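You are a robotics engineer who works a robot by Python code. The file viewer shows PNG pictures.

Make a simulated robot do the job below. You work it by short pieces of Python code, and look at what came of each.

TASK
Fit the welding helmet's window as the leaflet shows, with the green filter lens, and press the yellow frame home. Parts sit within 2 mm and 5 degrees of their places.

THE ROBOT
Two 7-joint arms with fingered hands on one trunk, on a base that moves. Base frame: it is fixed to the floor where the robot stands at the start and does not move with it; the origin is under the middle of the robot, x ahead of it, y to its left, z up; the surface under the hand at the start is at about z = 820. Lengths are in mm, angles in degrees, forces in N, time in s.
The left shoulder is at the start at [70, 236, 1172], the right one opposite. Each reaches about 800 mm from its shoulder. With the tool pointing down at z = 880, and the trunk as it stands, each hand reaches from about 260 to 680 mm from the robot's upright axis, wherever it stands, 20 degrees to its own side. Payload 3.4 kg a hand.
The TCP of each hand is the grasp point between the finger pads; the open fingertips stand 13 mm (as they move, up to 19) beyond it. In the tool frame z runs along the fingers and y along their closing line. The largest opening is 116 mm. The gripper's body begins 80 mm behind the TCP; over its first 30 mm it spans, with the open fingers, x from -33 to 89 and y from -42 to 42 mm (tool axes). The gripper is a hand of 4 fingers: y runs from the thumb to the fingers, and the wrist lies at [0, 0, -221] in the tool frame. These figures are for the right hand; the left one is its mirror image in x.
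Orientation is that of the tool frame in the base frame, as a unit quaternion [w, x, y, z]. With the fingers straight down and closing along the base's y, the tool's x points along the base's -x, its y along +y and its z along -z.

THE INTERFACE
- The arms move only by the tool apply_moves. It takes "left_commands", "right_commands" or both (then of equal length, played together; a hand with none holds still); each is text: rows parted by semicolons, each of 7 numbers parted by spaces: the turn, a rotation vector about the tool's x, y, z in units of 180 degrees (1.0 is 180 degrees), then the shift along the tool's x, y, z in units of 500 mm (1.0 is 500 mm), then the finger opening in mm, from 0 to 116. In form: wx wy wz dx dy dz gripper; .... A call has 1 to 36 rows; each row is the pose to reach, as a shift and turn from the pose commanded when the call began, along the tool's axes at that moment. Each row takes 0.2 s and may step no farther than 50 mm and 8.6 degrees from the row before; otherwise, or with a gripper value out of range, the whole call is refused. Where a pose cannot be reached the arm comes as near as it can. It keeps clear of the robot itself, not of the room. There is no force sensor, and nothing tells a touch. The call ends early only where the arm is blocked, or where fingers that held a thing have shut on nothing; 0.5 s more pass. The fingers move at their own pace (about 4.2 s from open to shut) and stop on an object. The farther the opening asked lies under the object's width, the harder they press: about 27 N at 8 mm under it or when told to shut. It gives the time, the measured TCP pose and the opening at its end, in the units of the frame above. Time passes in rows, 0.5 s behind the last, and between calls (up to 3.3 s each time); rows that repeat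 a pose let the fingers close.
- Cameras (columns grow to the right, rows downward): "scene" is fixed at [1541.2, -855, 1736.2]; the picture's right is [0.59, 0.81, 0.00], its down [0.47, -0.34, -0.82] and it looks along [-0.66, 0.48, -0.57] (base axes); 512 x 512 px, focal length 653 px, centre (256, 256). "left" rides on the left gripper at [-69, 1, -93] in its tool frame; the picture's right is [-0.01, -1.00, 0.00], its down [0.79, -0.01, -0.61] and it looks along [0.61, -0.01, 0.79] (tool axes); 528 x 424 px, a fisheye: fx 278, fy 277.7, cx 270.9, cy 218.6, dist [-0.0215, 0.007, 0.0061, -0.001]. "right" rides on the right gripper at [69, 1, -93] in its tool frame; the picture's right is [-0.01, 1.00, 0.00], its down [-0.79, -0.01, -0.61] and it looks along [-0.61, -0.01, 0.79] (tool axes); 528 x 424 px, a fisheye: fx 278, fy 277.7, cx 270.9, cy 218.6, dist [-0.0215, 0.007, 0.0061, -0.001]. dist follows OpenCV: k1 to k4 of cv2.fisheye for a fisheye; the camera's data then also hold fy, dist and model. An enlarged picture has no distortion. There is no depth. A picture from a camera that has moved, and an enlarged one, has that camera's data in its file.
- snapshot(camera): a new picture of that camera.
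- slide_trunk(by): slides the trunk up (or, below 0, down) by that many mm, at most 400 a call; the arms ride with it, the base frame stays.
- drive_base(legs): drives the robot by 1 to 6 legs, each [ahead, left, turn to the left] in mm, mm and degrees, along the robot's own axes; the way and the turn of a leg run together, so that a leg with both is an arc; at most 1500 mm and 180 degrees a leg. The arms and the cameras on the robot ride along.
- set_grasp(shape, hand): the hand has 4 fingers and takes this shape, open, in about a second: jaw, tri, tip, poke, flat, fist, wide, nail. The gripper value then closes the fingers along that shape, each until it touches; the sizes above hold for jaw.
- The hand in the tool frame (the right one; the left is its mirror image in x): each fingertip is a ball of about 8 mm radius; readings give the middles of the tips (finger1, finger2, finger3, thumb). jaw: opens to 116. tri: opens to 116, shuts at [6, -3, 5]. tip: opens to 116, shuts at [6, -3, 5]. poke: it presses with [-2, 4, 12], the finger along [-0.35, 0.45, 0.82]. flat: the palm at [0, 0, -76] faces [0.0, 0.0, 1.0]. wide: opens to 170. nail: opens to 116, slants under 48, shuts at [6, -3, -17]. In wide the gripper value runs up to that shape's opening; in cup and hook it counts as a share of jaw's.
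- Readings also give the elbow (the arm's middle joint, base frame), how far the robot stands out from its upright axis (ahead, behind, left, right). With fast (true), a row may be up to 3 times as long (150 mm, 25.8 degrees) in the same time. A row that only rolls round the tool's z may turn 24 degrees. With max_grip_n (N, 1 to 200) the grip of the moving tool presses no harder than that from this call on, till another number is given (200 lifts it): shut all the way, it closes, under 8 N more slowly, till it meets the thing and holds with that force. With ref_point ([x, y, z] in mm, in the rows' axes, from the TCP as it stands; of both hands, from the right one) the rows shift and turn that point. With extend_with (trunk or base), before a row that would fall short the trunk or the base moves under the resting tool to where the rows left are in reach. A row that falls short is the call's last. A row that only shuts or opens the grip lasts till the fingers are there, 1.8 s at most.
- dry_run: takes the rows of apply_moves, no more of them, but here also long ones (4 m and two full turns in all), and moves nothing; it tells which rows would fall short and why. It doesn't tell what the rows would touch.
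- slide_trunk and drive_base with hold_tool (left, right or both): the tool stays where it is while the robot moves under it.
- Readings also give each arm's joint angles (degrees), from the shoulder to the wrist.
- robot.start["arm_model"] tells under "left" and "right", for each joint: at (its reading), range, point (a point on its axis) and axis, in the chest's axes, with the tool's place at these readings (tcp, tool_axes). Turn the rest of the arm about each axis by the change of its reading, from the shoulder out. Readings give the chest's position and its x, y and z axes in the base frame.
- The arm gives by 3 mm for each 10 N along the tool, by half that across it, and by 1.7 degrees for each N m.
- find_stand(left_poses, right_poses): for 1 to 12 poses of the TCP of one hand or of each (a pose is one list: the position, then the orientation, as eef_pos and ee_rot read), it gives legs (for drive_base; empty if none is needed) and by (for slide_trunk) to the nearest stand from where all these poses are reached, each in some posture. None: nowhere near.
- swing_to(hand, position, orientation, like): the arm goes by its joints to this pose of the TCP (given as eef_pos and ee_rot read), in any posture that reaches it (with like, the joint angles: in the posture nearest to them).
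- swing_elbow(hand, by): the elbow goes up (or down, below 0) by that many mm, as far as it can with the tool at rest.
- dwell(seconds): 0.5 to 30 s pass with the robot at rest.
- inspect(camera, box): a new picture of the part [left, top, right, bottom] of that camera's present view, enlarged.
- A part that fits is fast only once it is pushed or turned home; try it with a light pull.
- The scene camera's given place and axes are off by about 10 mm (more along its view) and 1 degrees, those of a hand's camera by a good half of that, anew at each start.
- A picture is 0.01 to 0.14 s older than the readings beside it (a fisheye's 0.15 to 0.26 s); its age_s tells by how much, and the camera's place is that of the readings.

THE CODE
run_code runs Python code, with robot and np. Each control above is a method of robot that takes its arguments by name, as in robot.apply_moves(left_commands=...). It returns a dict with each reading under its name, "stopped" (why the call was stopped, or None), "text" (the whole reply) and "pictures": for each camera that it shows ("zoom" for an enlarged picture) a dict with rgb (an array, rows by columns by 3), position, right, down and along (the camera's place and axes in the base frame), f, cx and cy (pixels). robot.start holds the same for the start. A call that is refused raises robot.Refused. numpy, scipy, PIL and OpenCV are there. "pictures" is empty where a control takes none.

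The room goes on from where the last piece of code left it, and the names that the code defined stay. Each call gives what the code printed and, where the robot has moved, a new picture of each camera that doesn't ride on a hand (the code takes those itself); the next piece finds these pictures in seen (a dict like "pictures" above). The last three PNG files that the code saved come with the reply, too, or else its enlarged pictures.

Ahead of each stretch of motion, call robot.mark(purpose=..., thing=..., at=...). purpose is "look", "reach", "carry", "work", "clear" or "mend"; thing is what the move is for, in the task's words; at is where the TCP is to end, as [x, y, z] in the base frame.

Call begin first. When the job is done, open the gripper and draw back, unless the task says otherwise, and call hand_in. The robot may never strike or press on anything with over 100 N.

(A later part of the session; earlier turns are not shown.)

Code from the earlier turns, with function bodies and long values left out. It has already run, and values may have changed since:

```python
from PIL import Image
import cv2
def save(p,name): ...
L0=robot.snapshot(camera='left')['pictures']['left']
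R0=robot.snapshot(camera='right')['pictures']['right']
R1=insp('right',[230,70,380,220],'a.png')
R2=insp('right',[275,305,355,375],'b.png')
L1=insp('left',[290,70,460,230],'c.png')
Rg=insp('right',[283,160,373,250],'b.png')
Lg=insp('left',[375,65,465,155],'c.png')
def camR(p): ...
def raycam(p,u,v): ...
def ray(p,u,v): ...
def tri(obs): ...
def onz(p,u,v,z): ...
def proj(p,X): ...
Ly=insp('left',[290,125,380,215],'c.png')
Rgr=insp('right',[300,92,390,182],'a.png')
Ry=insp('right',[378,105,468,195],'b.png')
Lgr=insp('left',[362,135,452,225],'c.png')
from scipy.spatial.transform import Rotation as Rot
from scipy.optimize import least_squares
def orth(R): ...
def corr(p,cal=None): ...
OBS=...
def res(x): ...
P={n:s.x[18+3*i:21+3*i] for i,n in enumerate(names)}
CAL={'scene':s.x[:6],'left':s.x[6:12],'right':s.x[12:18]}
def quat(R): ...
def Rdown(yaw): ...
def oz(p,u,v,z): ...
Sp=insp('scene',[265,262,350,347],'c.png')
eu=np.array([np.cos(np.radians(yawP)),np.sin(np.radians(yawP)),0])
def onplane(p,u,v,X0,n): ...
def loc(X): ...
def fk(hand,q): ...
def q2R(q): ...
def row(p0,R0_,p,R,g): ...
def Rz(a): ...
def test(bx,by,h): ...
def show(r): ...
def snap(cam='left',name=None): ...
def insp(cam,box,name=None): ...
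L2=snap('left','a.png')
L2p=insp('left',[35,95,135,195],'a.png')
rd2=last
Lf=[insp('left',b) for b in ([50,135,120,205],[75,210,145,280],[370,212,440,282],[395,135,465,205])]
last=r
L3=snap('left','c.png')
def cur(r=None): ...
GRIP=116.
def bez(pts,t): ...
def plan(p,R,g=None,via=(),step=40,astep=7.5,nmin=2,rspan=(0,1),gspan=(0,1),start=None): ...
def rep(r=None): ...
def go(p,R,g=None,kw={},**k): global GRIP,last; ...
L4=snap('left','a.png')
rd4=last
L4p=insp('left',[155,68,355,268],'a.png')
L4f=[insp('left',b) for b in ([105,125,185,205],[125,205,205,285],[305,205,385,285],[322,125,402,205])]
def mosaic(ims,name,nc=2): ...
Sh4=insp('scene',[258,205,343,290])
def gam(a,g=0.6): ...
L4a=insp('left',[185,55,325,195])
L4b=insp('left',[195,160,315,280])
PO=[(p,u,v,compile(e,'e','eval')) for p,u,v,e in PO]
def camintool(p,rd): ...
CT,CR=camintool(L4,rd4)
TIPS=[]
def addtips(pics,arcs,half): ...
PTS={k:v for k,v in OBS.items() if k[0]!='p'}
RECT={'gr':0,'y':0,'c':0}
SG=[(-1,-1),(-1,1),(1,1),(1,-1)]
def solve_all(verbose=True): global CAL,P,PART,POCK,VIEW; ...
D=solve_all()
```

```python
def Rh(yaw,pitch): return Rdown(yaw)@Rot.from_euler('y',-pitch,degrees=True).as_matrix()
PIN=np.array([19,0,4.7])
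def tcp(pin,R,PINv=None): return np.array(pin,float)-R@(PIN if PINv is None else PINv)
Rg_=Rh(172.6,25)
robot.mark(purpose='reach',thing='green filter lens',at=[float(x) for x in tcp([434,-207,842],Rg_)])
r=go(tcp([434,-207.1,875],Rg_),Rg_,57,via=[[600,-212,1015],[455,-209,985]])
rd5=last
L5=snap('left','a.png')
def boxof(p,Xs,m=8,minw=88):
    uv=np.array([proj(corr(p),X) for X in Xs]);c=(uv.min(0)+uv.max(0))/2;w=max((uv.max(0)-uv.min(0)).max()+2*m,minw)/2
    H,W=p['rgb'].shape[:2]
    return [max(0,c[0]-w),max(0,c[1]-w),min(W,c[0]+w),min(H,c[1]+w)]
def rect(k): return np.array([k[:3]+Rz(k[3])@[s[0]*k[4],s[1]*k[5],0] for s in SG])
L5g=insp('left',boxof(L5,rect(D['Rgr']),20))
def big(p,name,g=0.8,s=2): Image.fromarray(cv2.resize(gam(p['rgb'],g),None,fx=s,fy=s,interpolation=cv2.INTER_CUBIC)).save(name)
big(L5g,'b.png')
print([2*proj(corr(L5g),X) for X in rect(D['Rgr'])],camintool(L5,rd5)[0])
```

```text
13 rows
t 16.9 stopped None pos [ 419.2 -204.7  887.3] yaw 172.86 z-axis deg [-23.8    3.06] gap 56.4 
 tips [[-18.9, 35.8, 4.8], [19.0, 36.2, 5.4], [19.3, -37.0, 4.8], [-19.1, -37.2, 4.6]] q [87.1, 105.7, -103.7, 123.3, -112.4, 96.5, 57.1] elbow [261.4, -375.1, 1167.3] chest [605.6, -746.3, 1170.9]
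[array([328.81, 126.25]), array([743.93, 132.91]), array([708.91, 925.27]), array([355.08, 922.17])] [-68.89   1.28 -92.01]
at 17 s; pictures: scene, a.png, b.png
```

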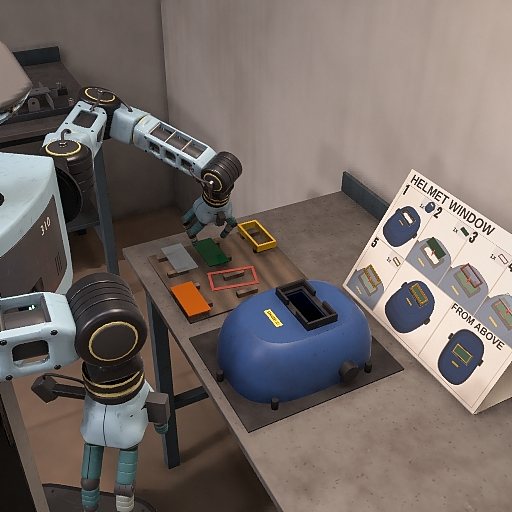

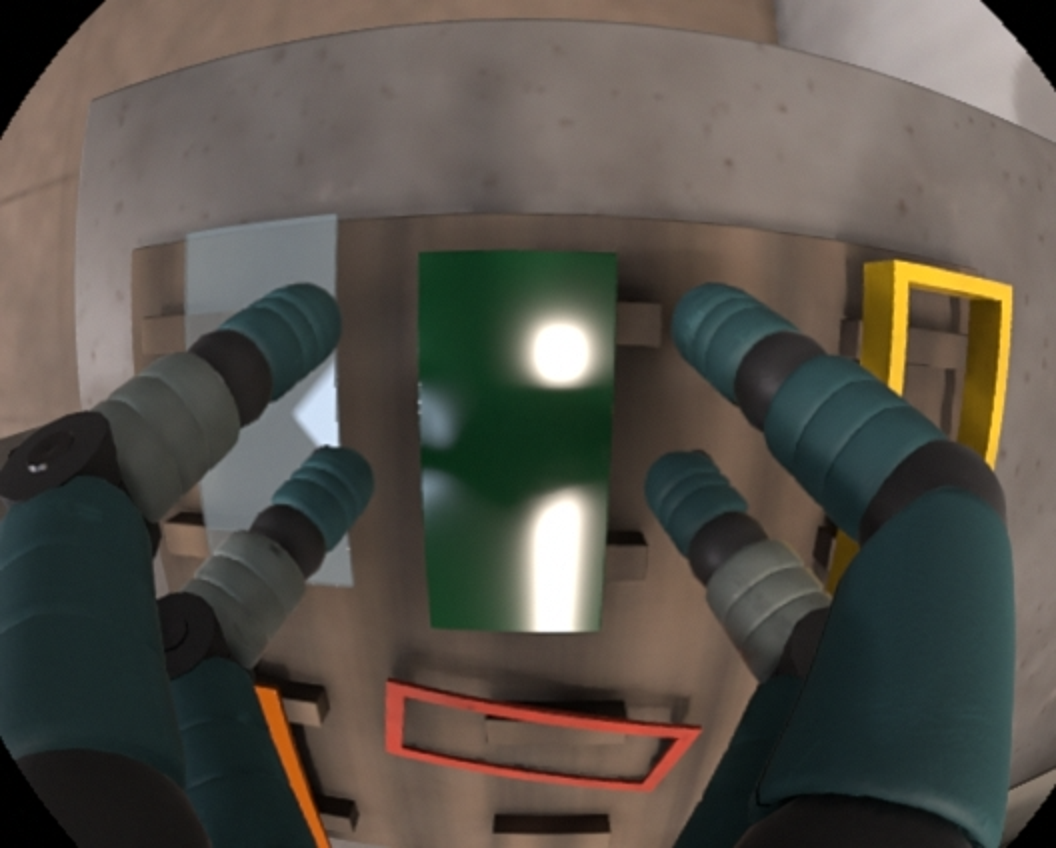

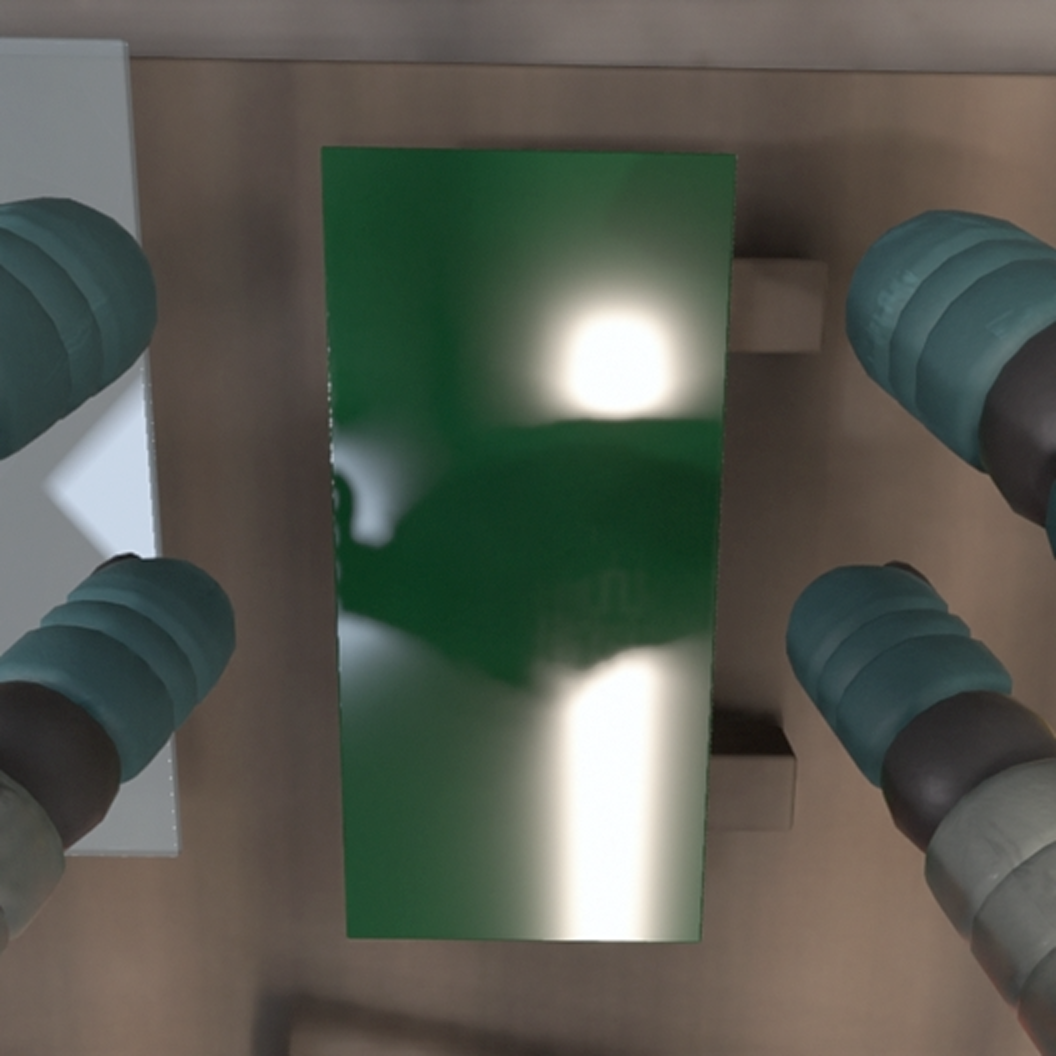

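```python
L5k=insp('left',[150,300,370,424]); big(L5k,'a.png')
L5c=insp('left',[55,85,185,215]); L5y=insp('left',[405,100,525,220])
mosaic([L5c['rgb'],L5y['rgb']],'b.png')
Sh5=insp('scene',[165,190,250,275]); big(Sh5,'c.png')
```

```text
at 17 s; pictures: a.png, b.png, c.png
```

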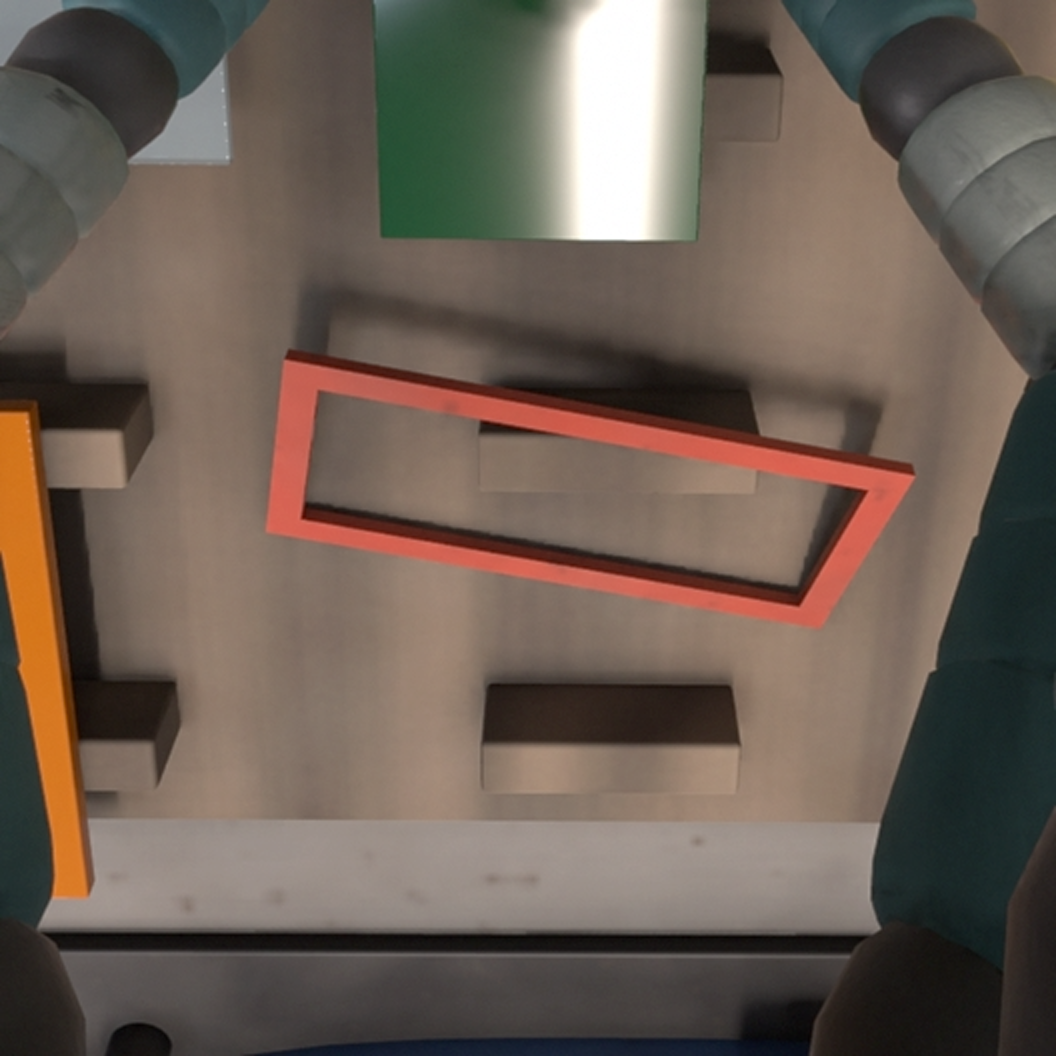

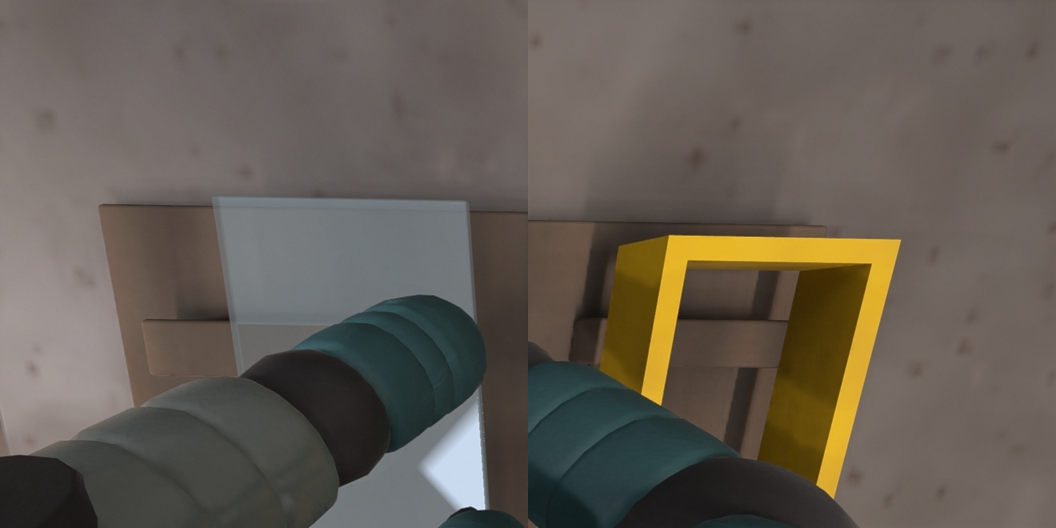

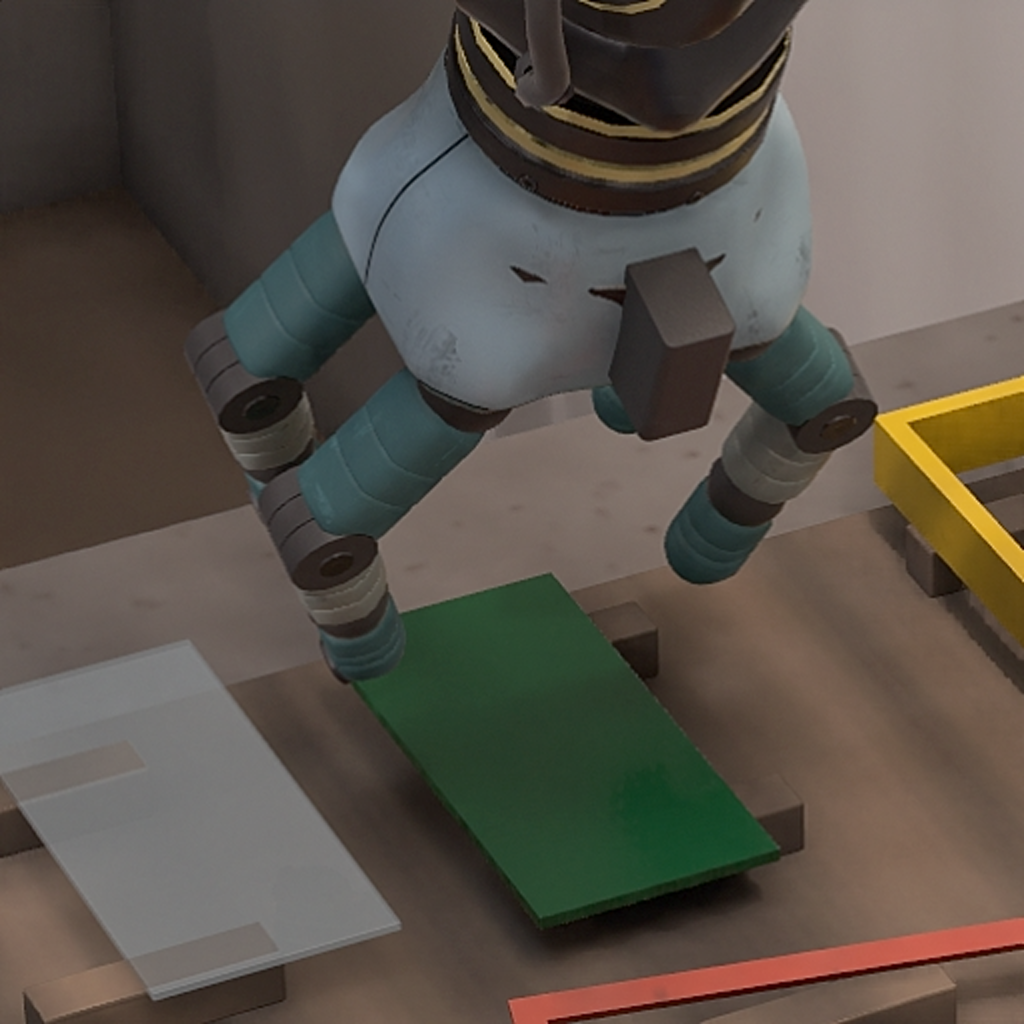

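```python
CT=np.array([-69.,0.5,-92.7]); CR=orth(sum(camintool(p,r_)[1] for p,r_ in((L0,robot.start),(L4,rd4),(L5,rd5))))
VP={}
def setview(name,pics,rd):
    p=pics[0]
    if 'raw' not in p: raw=(p['position'].copy(),orth(camR(p)))
    else: raw=p['raw']
    t1,R1_=cur(rd); R2_=raw[1]@CR.T; R=orth(R1_+R2_); t=(t1+raw[0]-R2_@CT)/2
    VP[name]=(t,R)
    for q in pics:
        q['raw']=raw;q['view']=name;q['position']=t+R@CT;q['right'],q['down'],q['along']=(R@CR).T
setview('l0',[L0,L1,Lg,Lgr,Ly],robot.start); setview('l4',[L4,L4p,L4a,L4b],rd4); setview('l2',[L2,L2p],rd2); setview('l5',[L5,L5g,L5k,L5c,L5y],rd5)
for n,o in {'gr0':(L5g,161,73.5),'gr1':(L5g,368.7,77.5),'gr2':(L5g,350.7,471),'gr3':(L5g,173.5,469),'c1':(L5g,64,20.5),'c2':(L5g,90,428.5),'c0':(L5c,212,197),'b0':(L5c,99,205),'y0':(L5y,140,235),'y1':(L5y,373,240),'b1':(L5y,299,226),'g0':(L5k,142.5,179.5),'g1':(L5k,457.5,237.5),'g2':(L5k,410.5,314),'g3':(L5k,133,266)}.items(): PTS[n]=PTS[n]+[o]
STIP=[('l5',Sh5,353,271.5,(19,-36.4,4.7)),('l5',Sh5,182,320.5,(19,36.4,4.7)),('l4',Sh4,406,373,(19,-38,4.7)),('l4',Sh4,345,311,(-19,-38,4.7))]
def solve_all(verbose=True,fsig=1e-4):
    global CAL
    views=sorted({p['view'] for p,*_ in PO if 'view' in p}|{p['view'] for o in PTS.values() for p,*_ in o if 'view' in p})
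    free=[n for n in PTS if n[:-1] not in RECT]
    x0={'scene':CAL['scene'],'left':CAL['left'],'right':CAL['right'],'odo':np.zeros(3),'rad':np.array([8.]),'fs':np.zeros(1),'pock':np.array([810,-221,952,-7.7,61,32.5,6,12.5,16.5,48,19.5])}
    for v in views: x0['v'+v]=np.zeros(6)
    for n in free: x0['P'+n]=tri([(corr(p),u,v) for p,u,v in PTS[n]])[0]
    for g in RECT: x0['R'+g]=np.r_[np.mean([tri([(corr(p),u,v) for p,u,v in PTS[g+str(i)]])[0] for i in range(4)],0),-7.6,54,25.5]
    keys=list(x0);idx=np.cumsum([0]+[len(x0[k]) for k in keys])
    def un(x): return {k:x[idx[i]:idx[i+1]] for i,k in enumerate(keys)}
    def f(x,parts=False):
        d=un(x);cache={}
        def cp(p):
            if id(p) not in cache:
                q=corr(p,d)
                if p['cam']=='left': q['f']=q['f']*(1+d['fs'][0])
                if 'view' in p:
                    e=d['v'+p['view']];Rv=Rot.from_rotvec(np.radians(e[3:])).as_matrix()
                    c=VP[p['view']][0] if p['view'] in VP else q['position']
                    pos=c+Rv@(q['position']-c)+e[:3];Rc=Rv@camR(q)
                    if p['view'] in('l0','r0'):
                        Ro=Rz(d['odo'][2]);c=np.array([500,-200,0]);pos=Ro@(pos-c)+c+[d['odo'][0],d['odo'][1],0];Rc=Ro@Rc
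                    q['position']=pos;q['right'],q['down'],q['along']=Rc.T
                cache[id(p)]=q
            return cache[id(p)]
        r0=[d['scene']/[8,8,20,.8,.8,.8],d['left']/[5,5,12,.6,.6,.6],d['right']/[5,5,12,.6,.6,.6],d['odo']/[3,3,.2],(d['rad']-8)/0.3,d['fs']/fsig]
        for v in views: r0.append(d['v'+v]/np.array([.6,.6,.6,.12,.12,.12])/(3 if v=='l2' else 1))
        c=d['left'];o=CT+CR@c[:3];Rc=CR@Rot.from_rotvec(np.radians(c[3:])).as_matrix()
        r1=[]
        for dd,cc in TIPS:
            dd=dd*[1,1,1+d['fs'][0]];dd=dd/np.linalg.norm(dd)
            r1.append((np.linalg.norm(np.cross(Rc@dd,cc-o))-d['rad'][0])/0.5)
        k=d['pock'];env=dict(zip('A B w H N wa wb'.split(),k[4:]));Rp=Rz(k[3])
        r2=np.concatenate([(proj(cp(p),k[:3]+Rp@np.array(eval(e,{},env)))-[u,v])/0.7 for p,u,v,e in PO])
        r3=[]
        for n,ob in PTS.items():
            if n in free: X=d['P'+n]
            else:
                k=d['R'+n[:-1]];sg=SG[int(n[-1])];X=k[:3]+Rz(k[3])@[sg[0]*k[4],sg[1]*k[5],0]
            for p,u,v in ob: r3.append((proj(cp(p),X)-[u,v])/0.8)
        r4=[]
        for v,p,u,w,X in STIP:
            e=d['v'+v];t,R=VP[v];r4.append((proj(cp(p),t+e[:3]+Rot.from_rotvec(np.radians(e[3:])).as_matrix()@R@X)-[u,w])/1.5)
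        out=[np.concatenate(r0),np.array(r1),r2,np.concatenate(r3),np.concatenate(r4)]
        return out if parts else np.concatenate(out)
    s=least_squares(f,np.concatenate([x0[k] for k in keys]))
    d=un(s.x);sd=un(np.sqrt(np.diag(np.linalg.inv(s.jac.T@s.jac))))
    print('cost',s.cost,'rms',[round(float(np.sqrt(np.mean(a**2))),2) for a in f(s.x,True)],'fs %.4f %.4f'%(d['fs'][0],sd['fs'][0]))
    if verbose:
        for k in keys: print(k,d[k],'+-',sd[k][:6])
    CAL={k:d[k] for k in('scene','left','right')}
    return d
D2=solve_all(fsig=0.02); D=solve_all()
```

```text
cost 90.74954298156379 rms [0.5, 0.6, 0.75, 0.87, 1.09] fs 0.0075 0.0036
scene [-1.69  1.64 10.46 -0.29 -0.49 -1.09] +- [2.33 1.72 2.88 0.07 0.09 0.09]
left [ 6.29 -0.41 17.29 -0.23  0.13 -0.17] +- [0.22 0.28 0.52 0.1  0.09 0.09]
right [ 2.98 -2.81 -0.03 -0.23 -0.2  -0.23] +- [1.5  1.31 1.15 0.14 0.18 0.17]
odo [ 1.73 -0.97 -0.  ] +- [1.17 0.98 0.12]
rad [8.22] +- [0.15]
fs [0.01] +- [0.]
pock [ 810.03 -222.34  951.     -7.53   60.66   32.07    6.04   12.54   16.48   47.71   19.78] +- [0.56 0.53 0.5  0.1  0.13 0.08]
vl0 [ 0.1  -0.08  0.4   0.03 -0.09  0.02] +- [0.59 0.59 0.49 0.1  0.1  0.1 ]
vl2 [-1.86  0.29  0.69  0.06 -0.07 -0.2 ] +- [1.03 1.04 1.17 0.25 0.2  0.13]
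vl4 [ 0.36  0.06 -0.23 -0.09 -0.04  0.03] +- [0.51 0.49 0.44 0.09 0.09 0.08]
vl5 [-0.22 -0.05 -0.21  0.02  0.01 -0.03] +- [0.54 0.52 0.44 0.1  0.1  0.08]
vr0 [-0.03  0.04 -0.02 -0.01 -0.01  0.  ] +- [0.6  0.6  0.6  0.12 0.12 0.12]
Pg0 [ 505.68 -258.08  841.09] +- [0.52 0.5  0.61]
Pg1 [ 540.53 -156.34  841.17] +- [0.51 0.49 0.6 ]
Pg2 [ 586.67 -172.23  827.96] +- [0.5  0.48 0.62]
Pg3 [ 551.65 -273.91  828.01] +- [0.52 0.49 0.62]
Pb0 [ 352.7  -332.78  824.75] +- [0.68 0.7  0.73]
Pb1 [391.41 -37.18 825.23] +- [0.67 0.7  0.68]
Rgr [ 435.9  -206.99  840.54   -7.43   53.61   25.25] +- [0.55 0.51 0.6  0.11 0.12 0.08]
Ry [447.64 -81.69 854.09  -7.18  53.83  25.34] +- [0.58 0.58 0.59 0.12 0.13 0.09]
Rc [ 414.45 -279.09  839.2    -7.44   53.71   25.35] +- [0.58 0.56 0.62 0.13 0.14 0.1 ]
cost 93.00193757642735 rms [0.5, 0.64, 0.75, 0.88, 1.07] fs 0.0000 0.0001
scene [-2.37  0.85  8.54 -0.32 -0.46 -1.08] +- [2.31 1.68 2.73 0.07 0.09 0.09]
left [ 6.32 -0.23 18.22 -0.12  0.12 -0.18] +- [0.21 0.26 0.28 0.09 0.09 0.09]
right [ 2.34 -1.67  0.32 -0.2  -0.15 -0.25] +- [1.47 1.19 1.14 0.14 0.18 0.17]
odo [ 0.49 -0.77 -0.02] +- [1.01 0.97 0.12]
rad [8.25] +- [0.15]
fs [0.] +- [0.]
pock [ 810.06 -222.29  951.04   -7.52   60.67   32.13    6.03   12.61   16.48   47.75   19.84] +- [0.56 0.53 0.5  0.1  0.13 0.07]
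vl0 [ 0.04 -0.06  0.13  0.07 -0.08  0.  ] +- [0.59 0.59 0.47 0.1  0.1  0.1 ]
vl2 [-2.02 -0.13  1.13 -0.02 -0.17 -0.16] +- [1.02 1.02 1.15 0.25 0.19 0.13]
vl4 [ 0.53  0.1  -0.04 -0.07 -0.03  0.04] +- [0.5  0.49 0.43 0.09 0.09 0.08]
vl5 [-0.32 -0.04 -0.2   0.04  0.01 -0.02] +- [0.54 0.52 0.44 0.1  0.1  0.08]
vr0 [-0.02  0.03 -0.02 -0.01 -0.01  0.  ] +- [0.6  0.6  0.6  0.12 0.12 0.12]
Pg0 [ 505.56 -258.11  841.02] +- [0.52 0.5  0.61]
Pg1 [ 540.44 -156.22  841.09] +- [0.51 0.48 0.6 ]
Pg2 [ 586.63 -172.13  827.88] +- [0.5  0.48 0.62]
Pg3 [ 551.56 -273.97  827.94] +- [0.51 0.49 0.62]
Pb0 [ 352.4  -332.95  824.78] +- [0.67 0.7  0.73]
Pb1 [391.13 -36.7  825.05] +- [0.66 0.67 0.68]
Rgr [ 435.72 -206.97  840.45   -7.42   53.67   25.29] +- [0.54 0.51 0.6  0.11 0.12 0.08]
Ry [447.44 -81.42 853.94  -7.18  53.87  25.4 ] +- [0.57 0.56 0.59 0.12 0.13 0.08]
Rc [ 414.25 -279.18  839.14   -7.43   53.76   25.39] +- [0.58 0.56 0.62 0.13 0.14 0.1 ]
at 17 s; pictures: none, as the robot has not moved
```

```python
def vpose(name,d=None):
    t,R=VP[name];e=(d or D).get('v'+name,np.zeros(6)); return t+e[:3],Rot.from_rotvec(np.radians(e[3:])).as_matrix()@R
Rg_=Rh(172.58,25)
robot.mark(purpose='reach',thing='green filter lens',at=[float(x) for x in tcp([435.7,-207,842],Rg_)])
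r=go(tcp([435.7,-207.0,842.0],Rg_),Rg_,start=vpose('l5'),step=12)
L6=snap('left'); L6g=insp('left',boxof(L6,rect(D['Rgr']),20)); setview('l6',[L6,L6g],last)
big(L6g,'a.png'); print([2*proj(corr(L6g),X) for X in rect(D['Rgr'])])
t,R=VP['l6'];print('pinch',t+R@PIN)
Sh6=insp('scene',[168,205,253,290]); big(Sh6,'b.png')
```

```text
4 rows
t 18.2 stopped None pos [ 419.9 -204.2  853.8] yaw 172.35 z-axis deg [-24.01   3.17] gap 56.4 
 tips [[-18.9, 35.8, 4.8], [19.0, 36.2, 5.4], [19.3, -37.0, 4.8], [-19.1, -37.2, 4.6]] q [83.8, 102.7, -107.1, 120.8, -114.4, 90.8, 59.4] elbow [268.4, -364.7, 1168.2] chest [605.6, -746.3, 1170.9]
[array([325.  , 120.45]), array([752.69, 124.94]), array([716.5 , 909.43]), array([367.89, 907.82])]
pinch [ 434.88 -206.81  841.82]
at 18 s; pictures: scene, a.png, b.png
```

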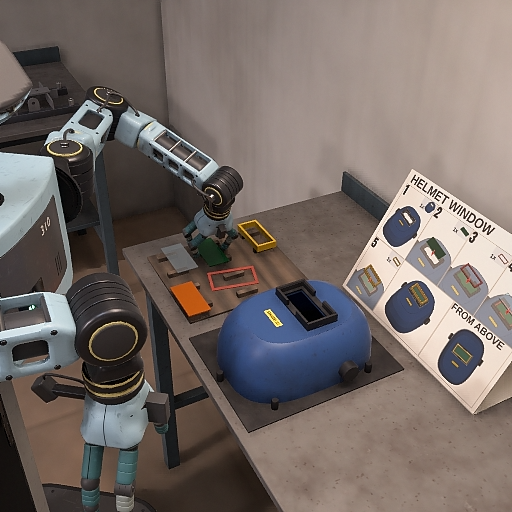

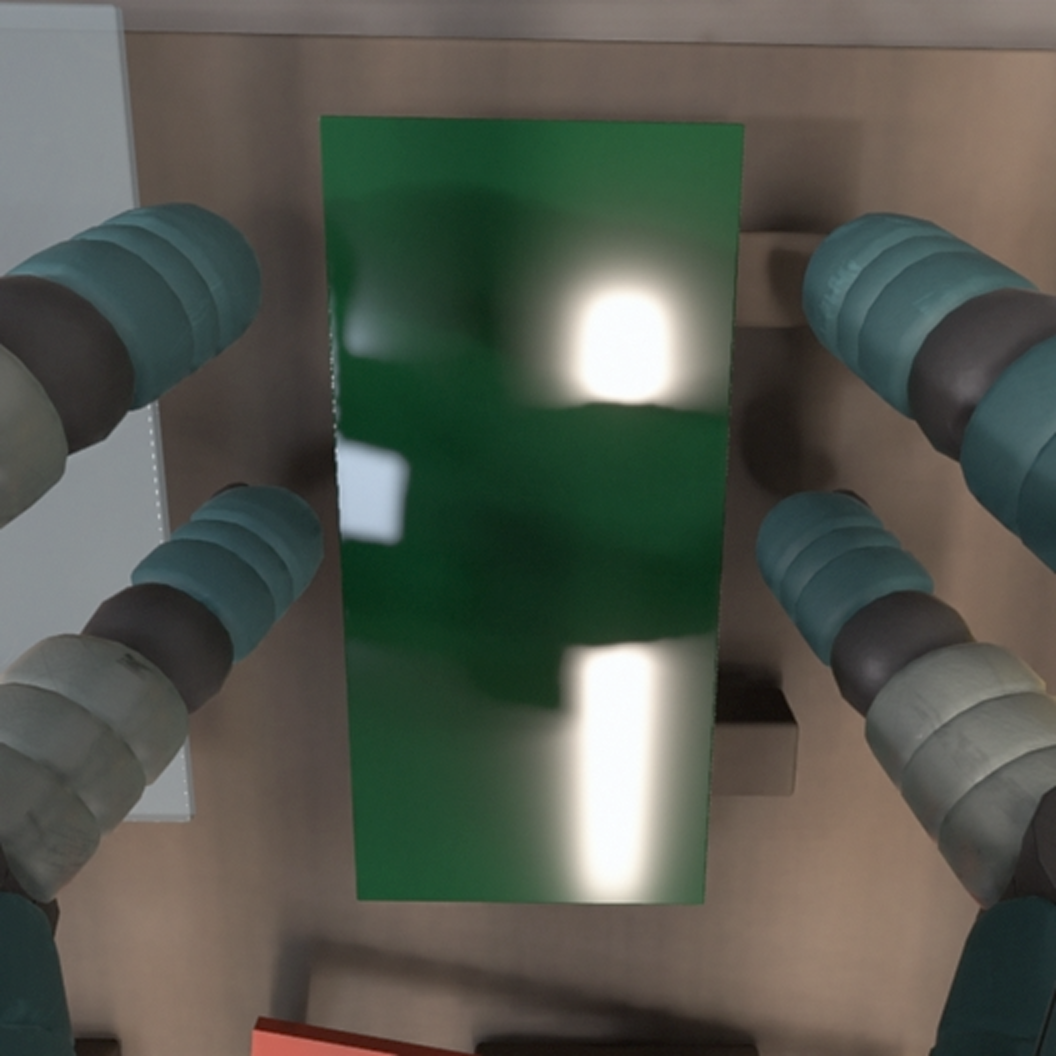

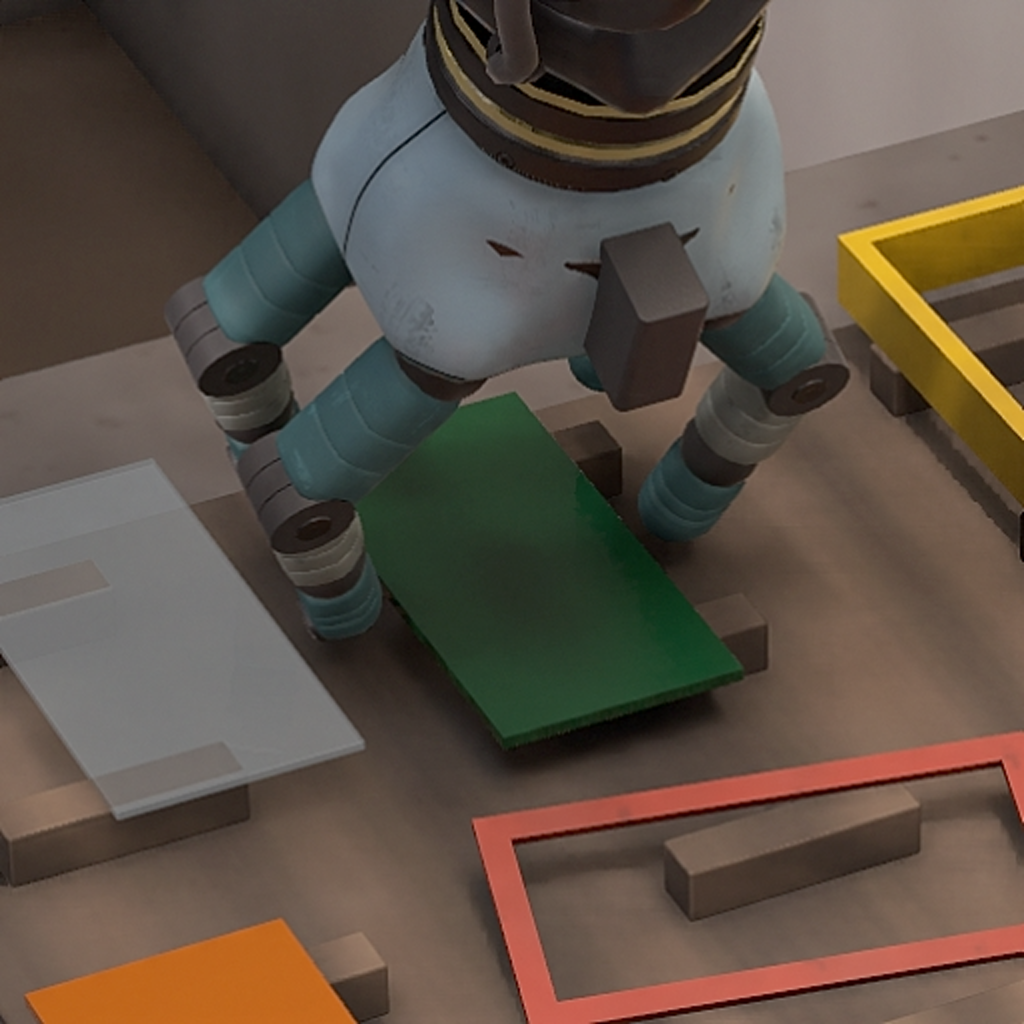

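```python
def toolcam(p):
    c=CAL['left'];q=dict(p);q['position']=CT+CR@c[:3];q['right'],q['down'],q['along']=(CR@Rot.from_rotvec(np.radians(c[3:])).as_matrix()).T;return q
def pnp(obs,view,X0,yaw0,level=None):
    # obs: (pic,u,v,model point); pose of the thing in the base frame, given the view's tool pose
    def f(x):
        R=Rz(x[5])@Rot.from_euler('xy',x[3:5],degrees=True).as_matrix()
        r=[(proj(corr(p),x[:3]+R@np.array(m,float))-[u,v])/0.6 for p,u,v,m in obs]
        if level: r.append(x[3:5]/level)
        return np.concatenate(r)
    s=least_squares(f,np.r_[X0,0,0,yaw0]);x=s.x
    R=Rz(x[5])@Rot.from_euler('xy',x[3:5],degrees=True).as_matrix()
    t,Rt=VP[view]
    print('pose',x,'+-',np.sqrt(np.diag(np.linalg.inv(s.jac.T@s.jac))),'rms %.2f'%np.sqrt(np.mean(s.fun**2)),'pinch in thing',R.T@(t+Rt@PIN-x[:3]))
    return Rt.T@(x[:3]-t),Rt.T@R
HL,HW=53.8,25.35
def quad(p,uv,s=2,z=0): return [(p,q[0]/s,q[1]/s,(sg[0]*HL,sg[1]*HW,z)) for q,sg in zip(uv,SG) if q is not None]
uv6=[(320.5,115.5),(744.5,124),(704.5,905),(358,899)]
a,b=pnp(quad(L6g,uv6),'l6',[435,-207,840],-7.4,level=0.2)
h=(b.T@(PIN-a))[2]
def grip(g,n=1,**kw):
    global last,GRIP
    last=robot.apply_moves(left_commands=';'.join(['0 0 0 0 0 0 %.1f'%g]*n),**kw);GRIP=g;rep()
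    if last['stopped']: print(last['text'])
if 0<h<3:
    robot.mark(purpose='reach',thing='green filter lens',at=[float(x) for x in cur()[0]])
    grip(43,max_grip_n=12)
    L7=snap('left'); L7g=insp('left',boxof(L6,rect(D['Rgr']),20)); setview('l7',[L7,L7g],last)
    big(L7g,'a.png'); Sh7=insp('scene',[168,205,253,290]); big(Sh7,'b.png')
```

```text
pose [ 435.19 -208.15  839.34    0.09   -0.03   -7.89] +- [0.09 0.08 0.17 0.18 0.17 0.08] rms 0.36 pinch in thing [-0.49  1.29  2.48]
t 19.7 stopped None pos [ 418.4 -204.   855.2] yaw 172.26 z-axis deg [-23.9   3.3] gap 43.6 
 tips [[-18.6, 29.4, 4.9], [18.8, 32.4, 4.9], [18.6, -32.0, 4.9], [-19.1, -29.2, 4.9]] q [83.8, 102.9, -107.0, 120.9, -114.4, 90.8, 59.2] elbow [268.7, -362.4, 1163.5] chest [605.7, -746.4, 1170.9]
at 20 s; pictures: scene, a.png, b.png
```

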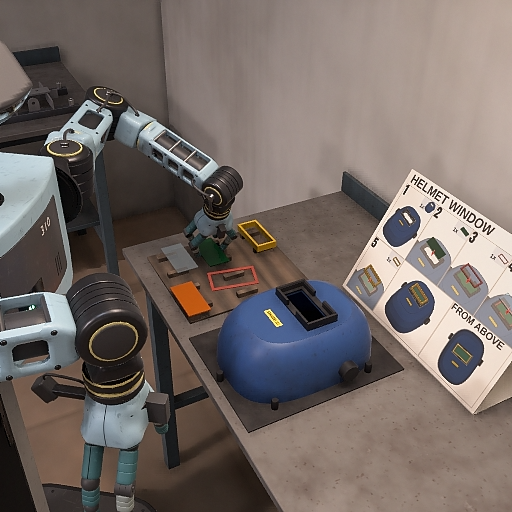

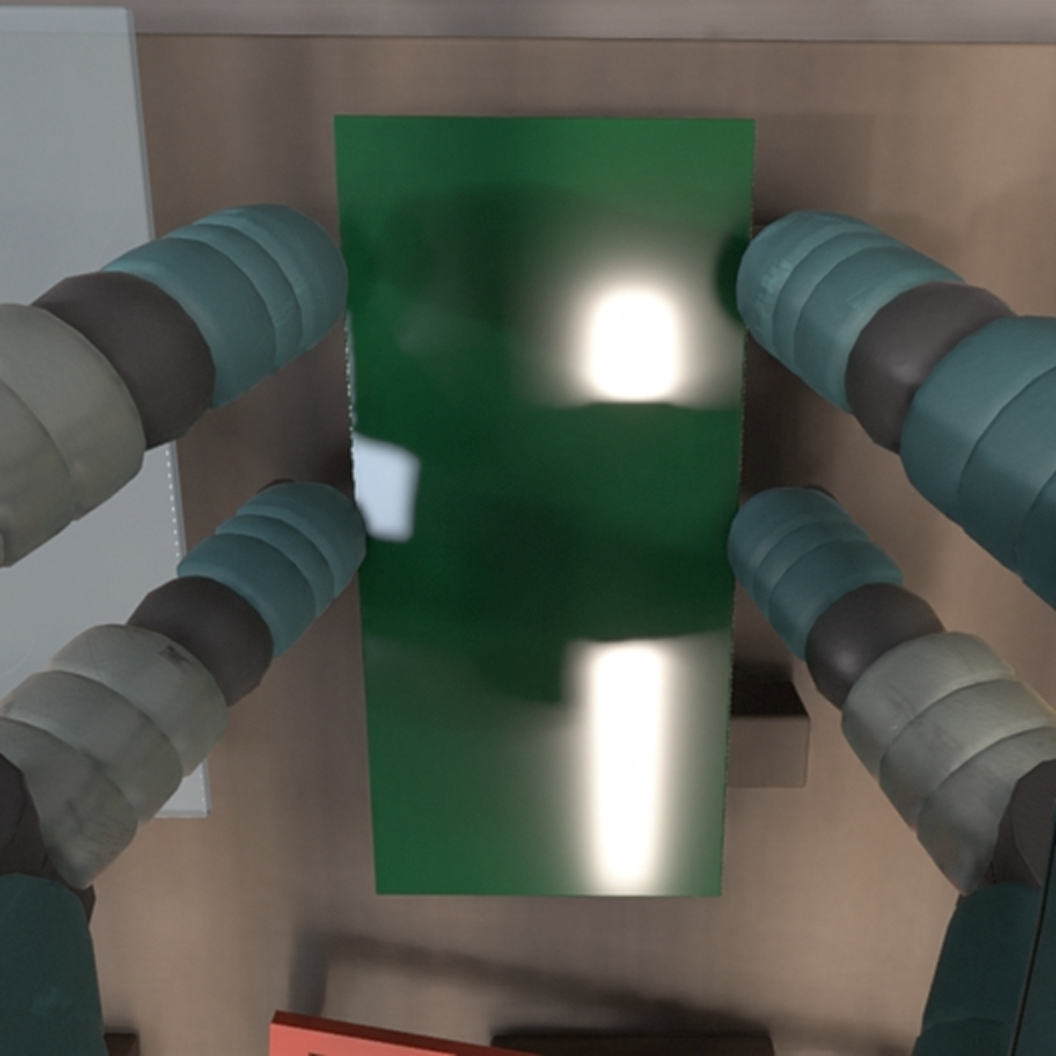

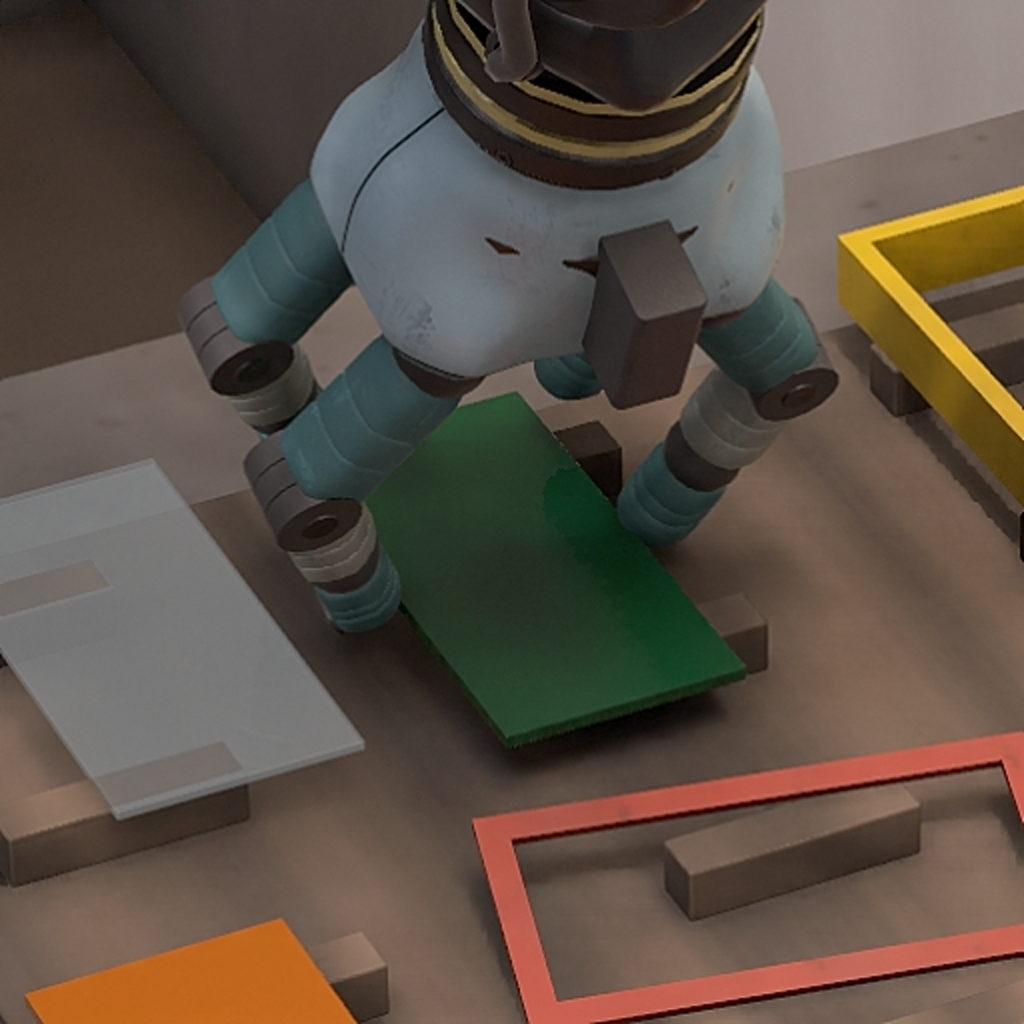

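```python
a7,b7=pnp(quad(L7g,[(334,115),(755.5,119),(720.5,897),(376.5,893.5)]),'l7',[435,-207,840],-7.4,level=0.2)
PK=D['pock'].copy()
robot.mark(purpose='carry',thing='green filter lens',at=[float(x) for x in tcp([PK[0],PK[1],947],Rg_)])
t,R=VP['l7']
r=go(t+[0,0,20],R,start=VP['l7'],step=8)
L8=snap('left'); box6=boxof(L6,rect(D['Rgr']),20); L8g=insp('left',box6); setview('l8',[L8,L8g],last)
big(L8g,'a.png'); Sh8=insp('scene',[168,205,253,290],'b.png')
```

```text
pose [ 434.02 -206.31  840.63    0.1    -0.05   -7.56] +- [0.1  0.08 0.17 0.18 0.17 0.08] rms 0.38 pinch in thing [-0.12  0.26  2.24]
4 rows
t 21.1 stopped None pos [ 417.8 -205.2  874.5] yaw 172.26 z-axis deg [-23.9   3.3] gap 41.8 
 tips [[-18.6, 29.4, 4.9], [18.3, 28.8, 5.3], [19.0, -28.7, 4.2], [-19.1, -29.2, 4.9]] q [84.6, 104.7, -104.2, 122.6, -113.2, 93.9, 57.8] elbow [261.4, -369.0, 1167.8] chest [605.6, -746.2, 1170.9]
at 21 s; pictures: scene, a.png, b.png
```

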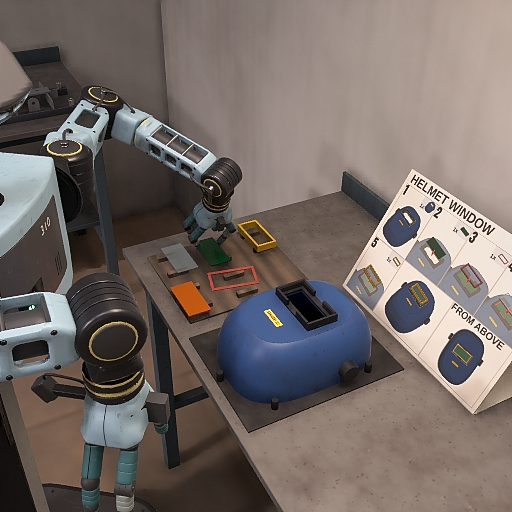

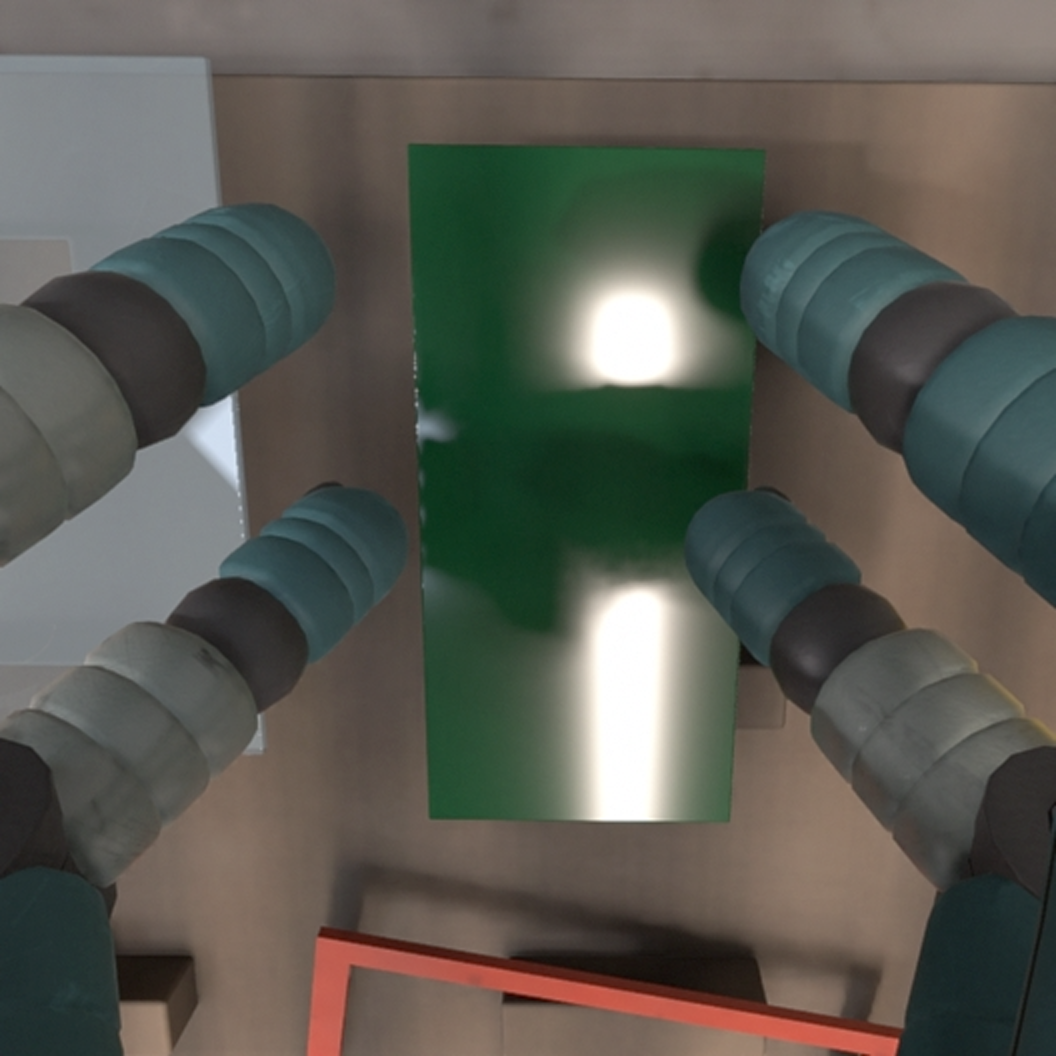

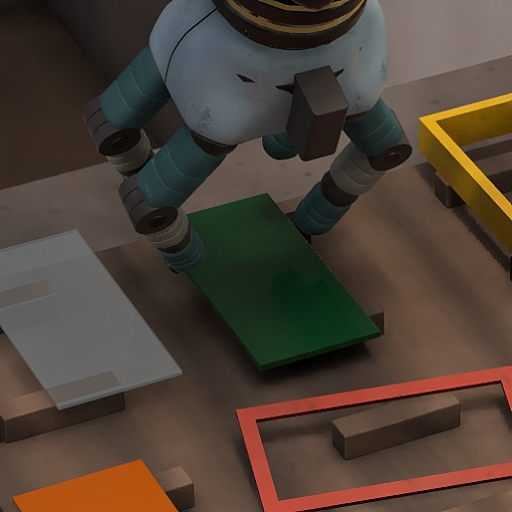

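```python
t,R=VP['l7']
for X,uv in (((19,-32.2,4.8),(659,505)),((19,32.2,4.8),(359,591))):
    # tip in plate frame per hand camera
    Xp=b7.T@(np.array(X)-a7); k=D['Rgr']; Xw=k[:3]+[0,0.7,0]+Rz(k[3])@Xp
    print(Xp,2*proj(corr(Sh7),Xw),uv, onplane(Sh7,uv[0]/2,uv[1]/2,Xw,eu)-Xw)
print([2*proj(corr(Sh7),X+[0,0.7,0]) for X in rect(D['Rgr'])])
a8,b8=pnp(quad(L8g,[(408.5,144),(767,150),(729,822.5),(429.5,818)]),'l8',[435,-207,840],-7.4,level=0.2)
def crop(p,box,s=4,g=0.7): return cv2.resize(gam(p['rgb'][box[1]:box[3],box[0]:box[2]],g),None,fx=s,fy=s,interpolation=cv2.INTER_CUBIC)
Image.fromarray(crop(Sh7,(130,190,400,400))).save('a.png')
```

```text
[-0.05 32.46  2.1 ] [662.38 507.98] (659, 505) [-0.1  -0.71  0.94]
[ -0.28 -31.94   2.2 ] [363.33 590.67] (359, 591) [-0.12 -0.9   0.2 ]
[array([288.59, 454.09]), array([518.55, 391.53]), array([746.99, 667.3 ]), array([508.13, 736.63])]
pose [ 434.15 -203.44  840.89    0.04    0.03   -7.93] +- [0.11 0.09 0.23 0.19 0.18 0.09] rms 0.25 pinch in thing [-0.88 -4.33 21.05]
at 21 s; pictures: a.png
```

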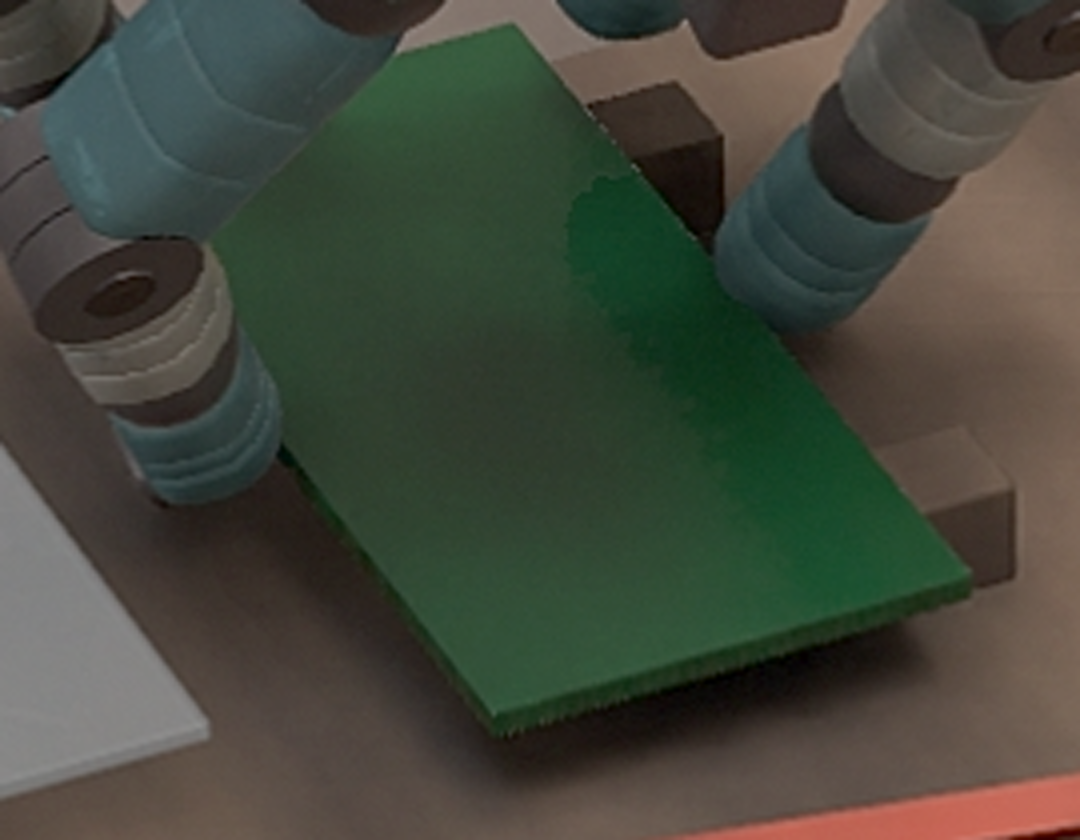

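```python
def thing(view,a,b):
    t,R=VP[view];return t+R@a,R@b
def yawof(R): return np.degrees(np.arctan2(R[1,0],R[0,0]))
c,Rc=thing('l8',a8,b8); Rg_=Rh(yawof(Rc)+180,25)
tg=tcp(c+[0,0,-1.9],Rg_)
robot.mark(purpose='mend',thing='green filter lens',at=[float(x) for x in tg])
r=go(tg,Rg_,58,start=VP['l8'],step=8)
L9=snap('left'); L9g=insp('left',box6); setview('l9',[L9,L9g],last)
def refine(p,uv,rng=((0.04,0.96),)*4,k=7):
    # sub-pixel corners of a quadrilateral from its edges
    im=cv2.GaussianBlur(p['rgb'].astype(np.float32),(0,0),0.8); uv=np.array(uv,float); lines=[]
    for i in range(4):
        A_,B_=uv[i],uv[(i+1)%4];d=(B_-A_)/np.linalg.norm(B_-A_);n=np.array([-d[1],d[0]]);pts=[]
        for s_ in np.linspace(*rng[i],80):
            o=np.arange(-k,k+.01,0.25);Q=A_+(B_-A_)*s_+o[:,None]*n
            v=cv2.remap(im,(Q[:,0]-.5).astype(np.float32)[None],(Q[:,1]-.5).astype(np.float32)[None],cv2.INTER_CUBIC)[0]
            g=np.linalg.norm(v[4:]-v[:-4],axis=1);pts.append(Q[2+np.argmax(g)])
        pts=np.array(pts);best=None;rs=np.random.RandomState(0)
        for _ in range(300):
            j=rs.choice(len(pts),2,replace=False);e=pts[j[1]]-pts[j[0]];e/=np.linalg.norm(e);inl=np.abs((pts-pts[j[0]])@[-e[1],e[0]])<0.6
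            if best is None or inl.sum()>best.sum(): best=inl
        m=pts[best].mean(0);e=np.linalg.svd(pts[best]-m)[2][1];lines.append(np.r_[e,-e@m])
    out=[]
    for i in range(4):
        x=np.cross(lines[i-1],lines[i]);out.append(x[:2]/x[2])
    return np.array(out)
def drawq(p,uvs,name,s=2,g=0.8):
    im=cv2.resize(gam(p['rgb'],g),None,fx=s,fy=s,interpolation=cv2.INTER_CUBIC)
    for uv,col in zip(uvs,[(255,0,255),(0,255,255),(255,255,0)]):
        for q in uv: cv2.circle(im,(int(q[0]*s),int(q[1]*s)),5,col,1,cv2.LINE_AA)
    Image.fromarray(im).save(name)
def corners(c,Rc,z=0): return [c+Rc@[s[0]*HL,s[1]*HW,z] for s in SG]
uv=refine(L9g,[proj(corr(L9g),X) for X in corners(c,Rc)],k=10); drawq(L9g,[uv],'a.png')
a9,b9=pnp(quad(L9g,uv,1),'l9',c,-7.4,level=0.2)
```

```text
4 rows
t 22.3 stopped None pos [ 421.4 -200.6  848.7] yaw 172.23 z-axis deg [-24.01   3.2 ] gap 57.7 
 tips [[-19.1, 36.6, 5.1], [19.4, 36.7, 5.1], [19.1, -35.8, 5.3], [-19.0, -36.5, 5.0]] q [82.4, 101.5, -106.6, 119.5, -114.3, 89.7, 59.7] elbow [272.5, -357.9, 1166.3] chest [605.6, -746.1, 1170.9]
pose [ 434.49 -202.55  837.47   -0.01   -0.04   -7.87] +- [0.09 0.08 0.16 0.18 0.16 0.08] rms 0.19 pinch in thing [ 2.56 -0.34 -1.04]
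at 22 s; pictures: scene, a.png
```

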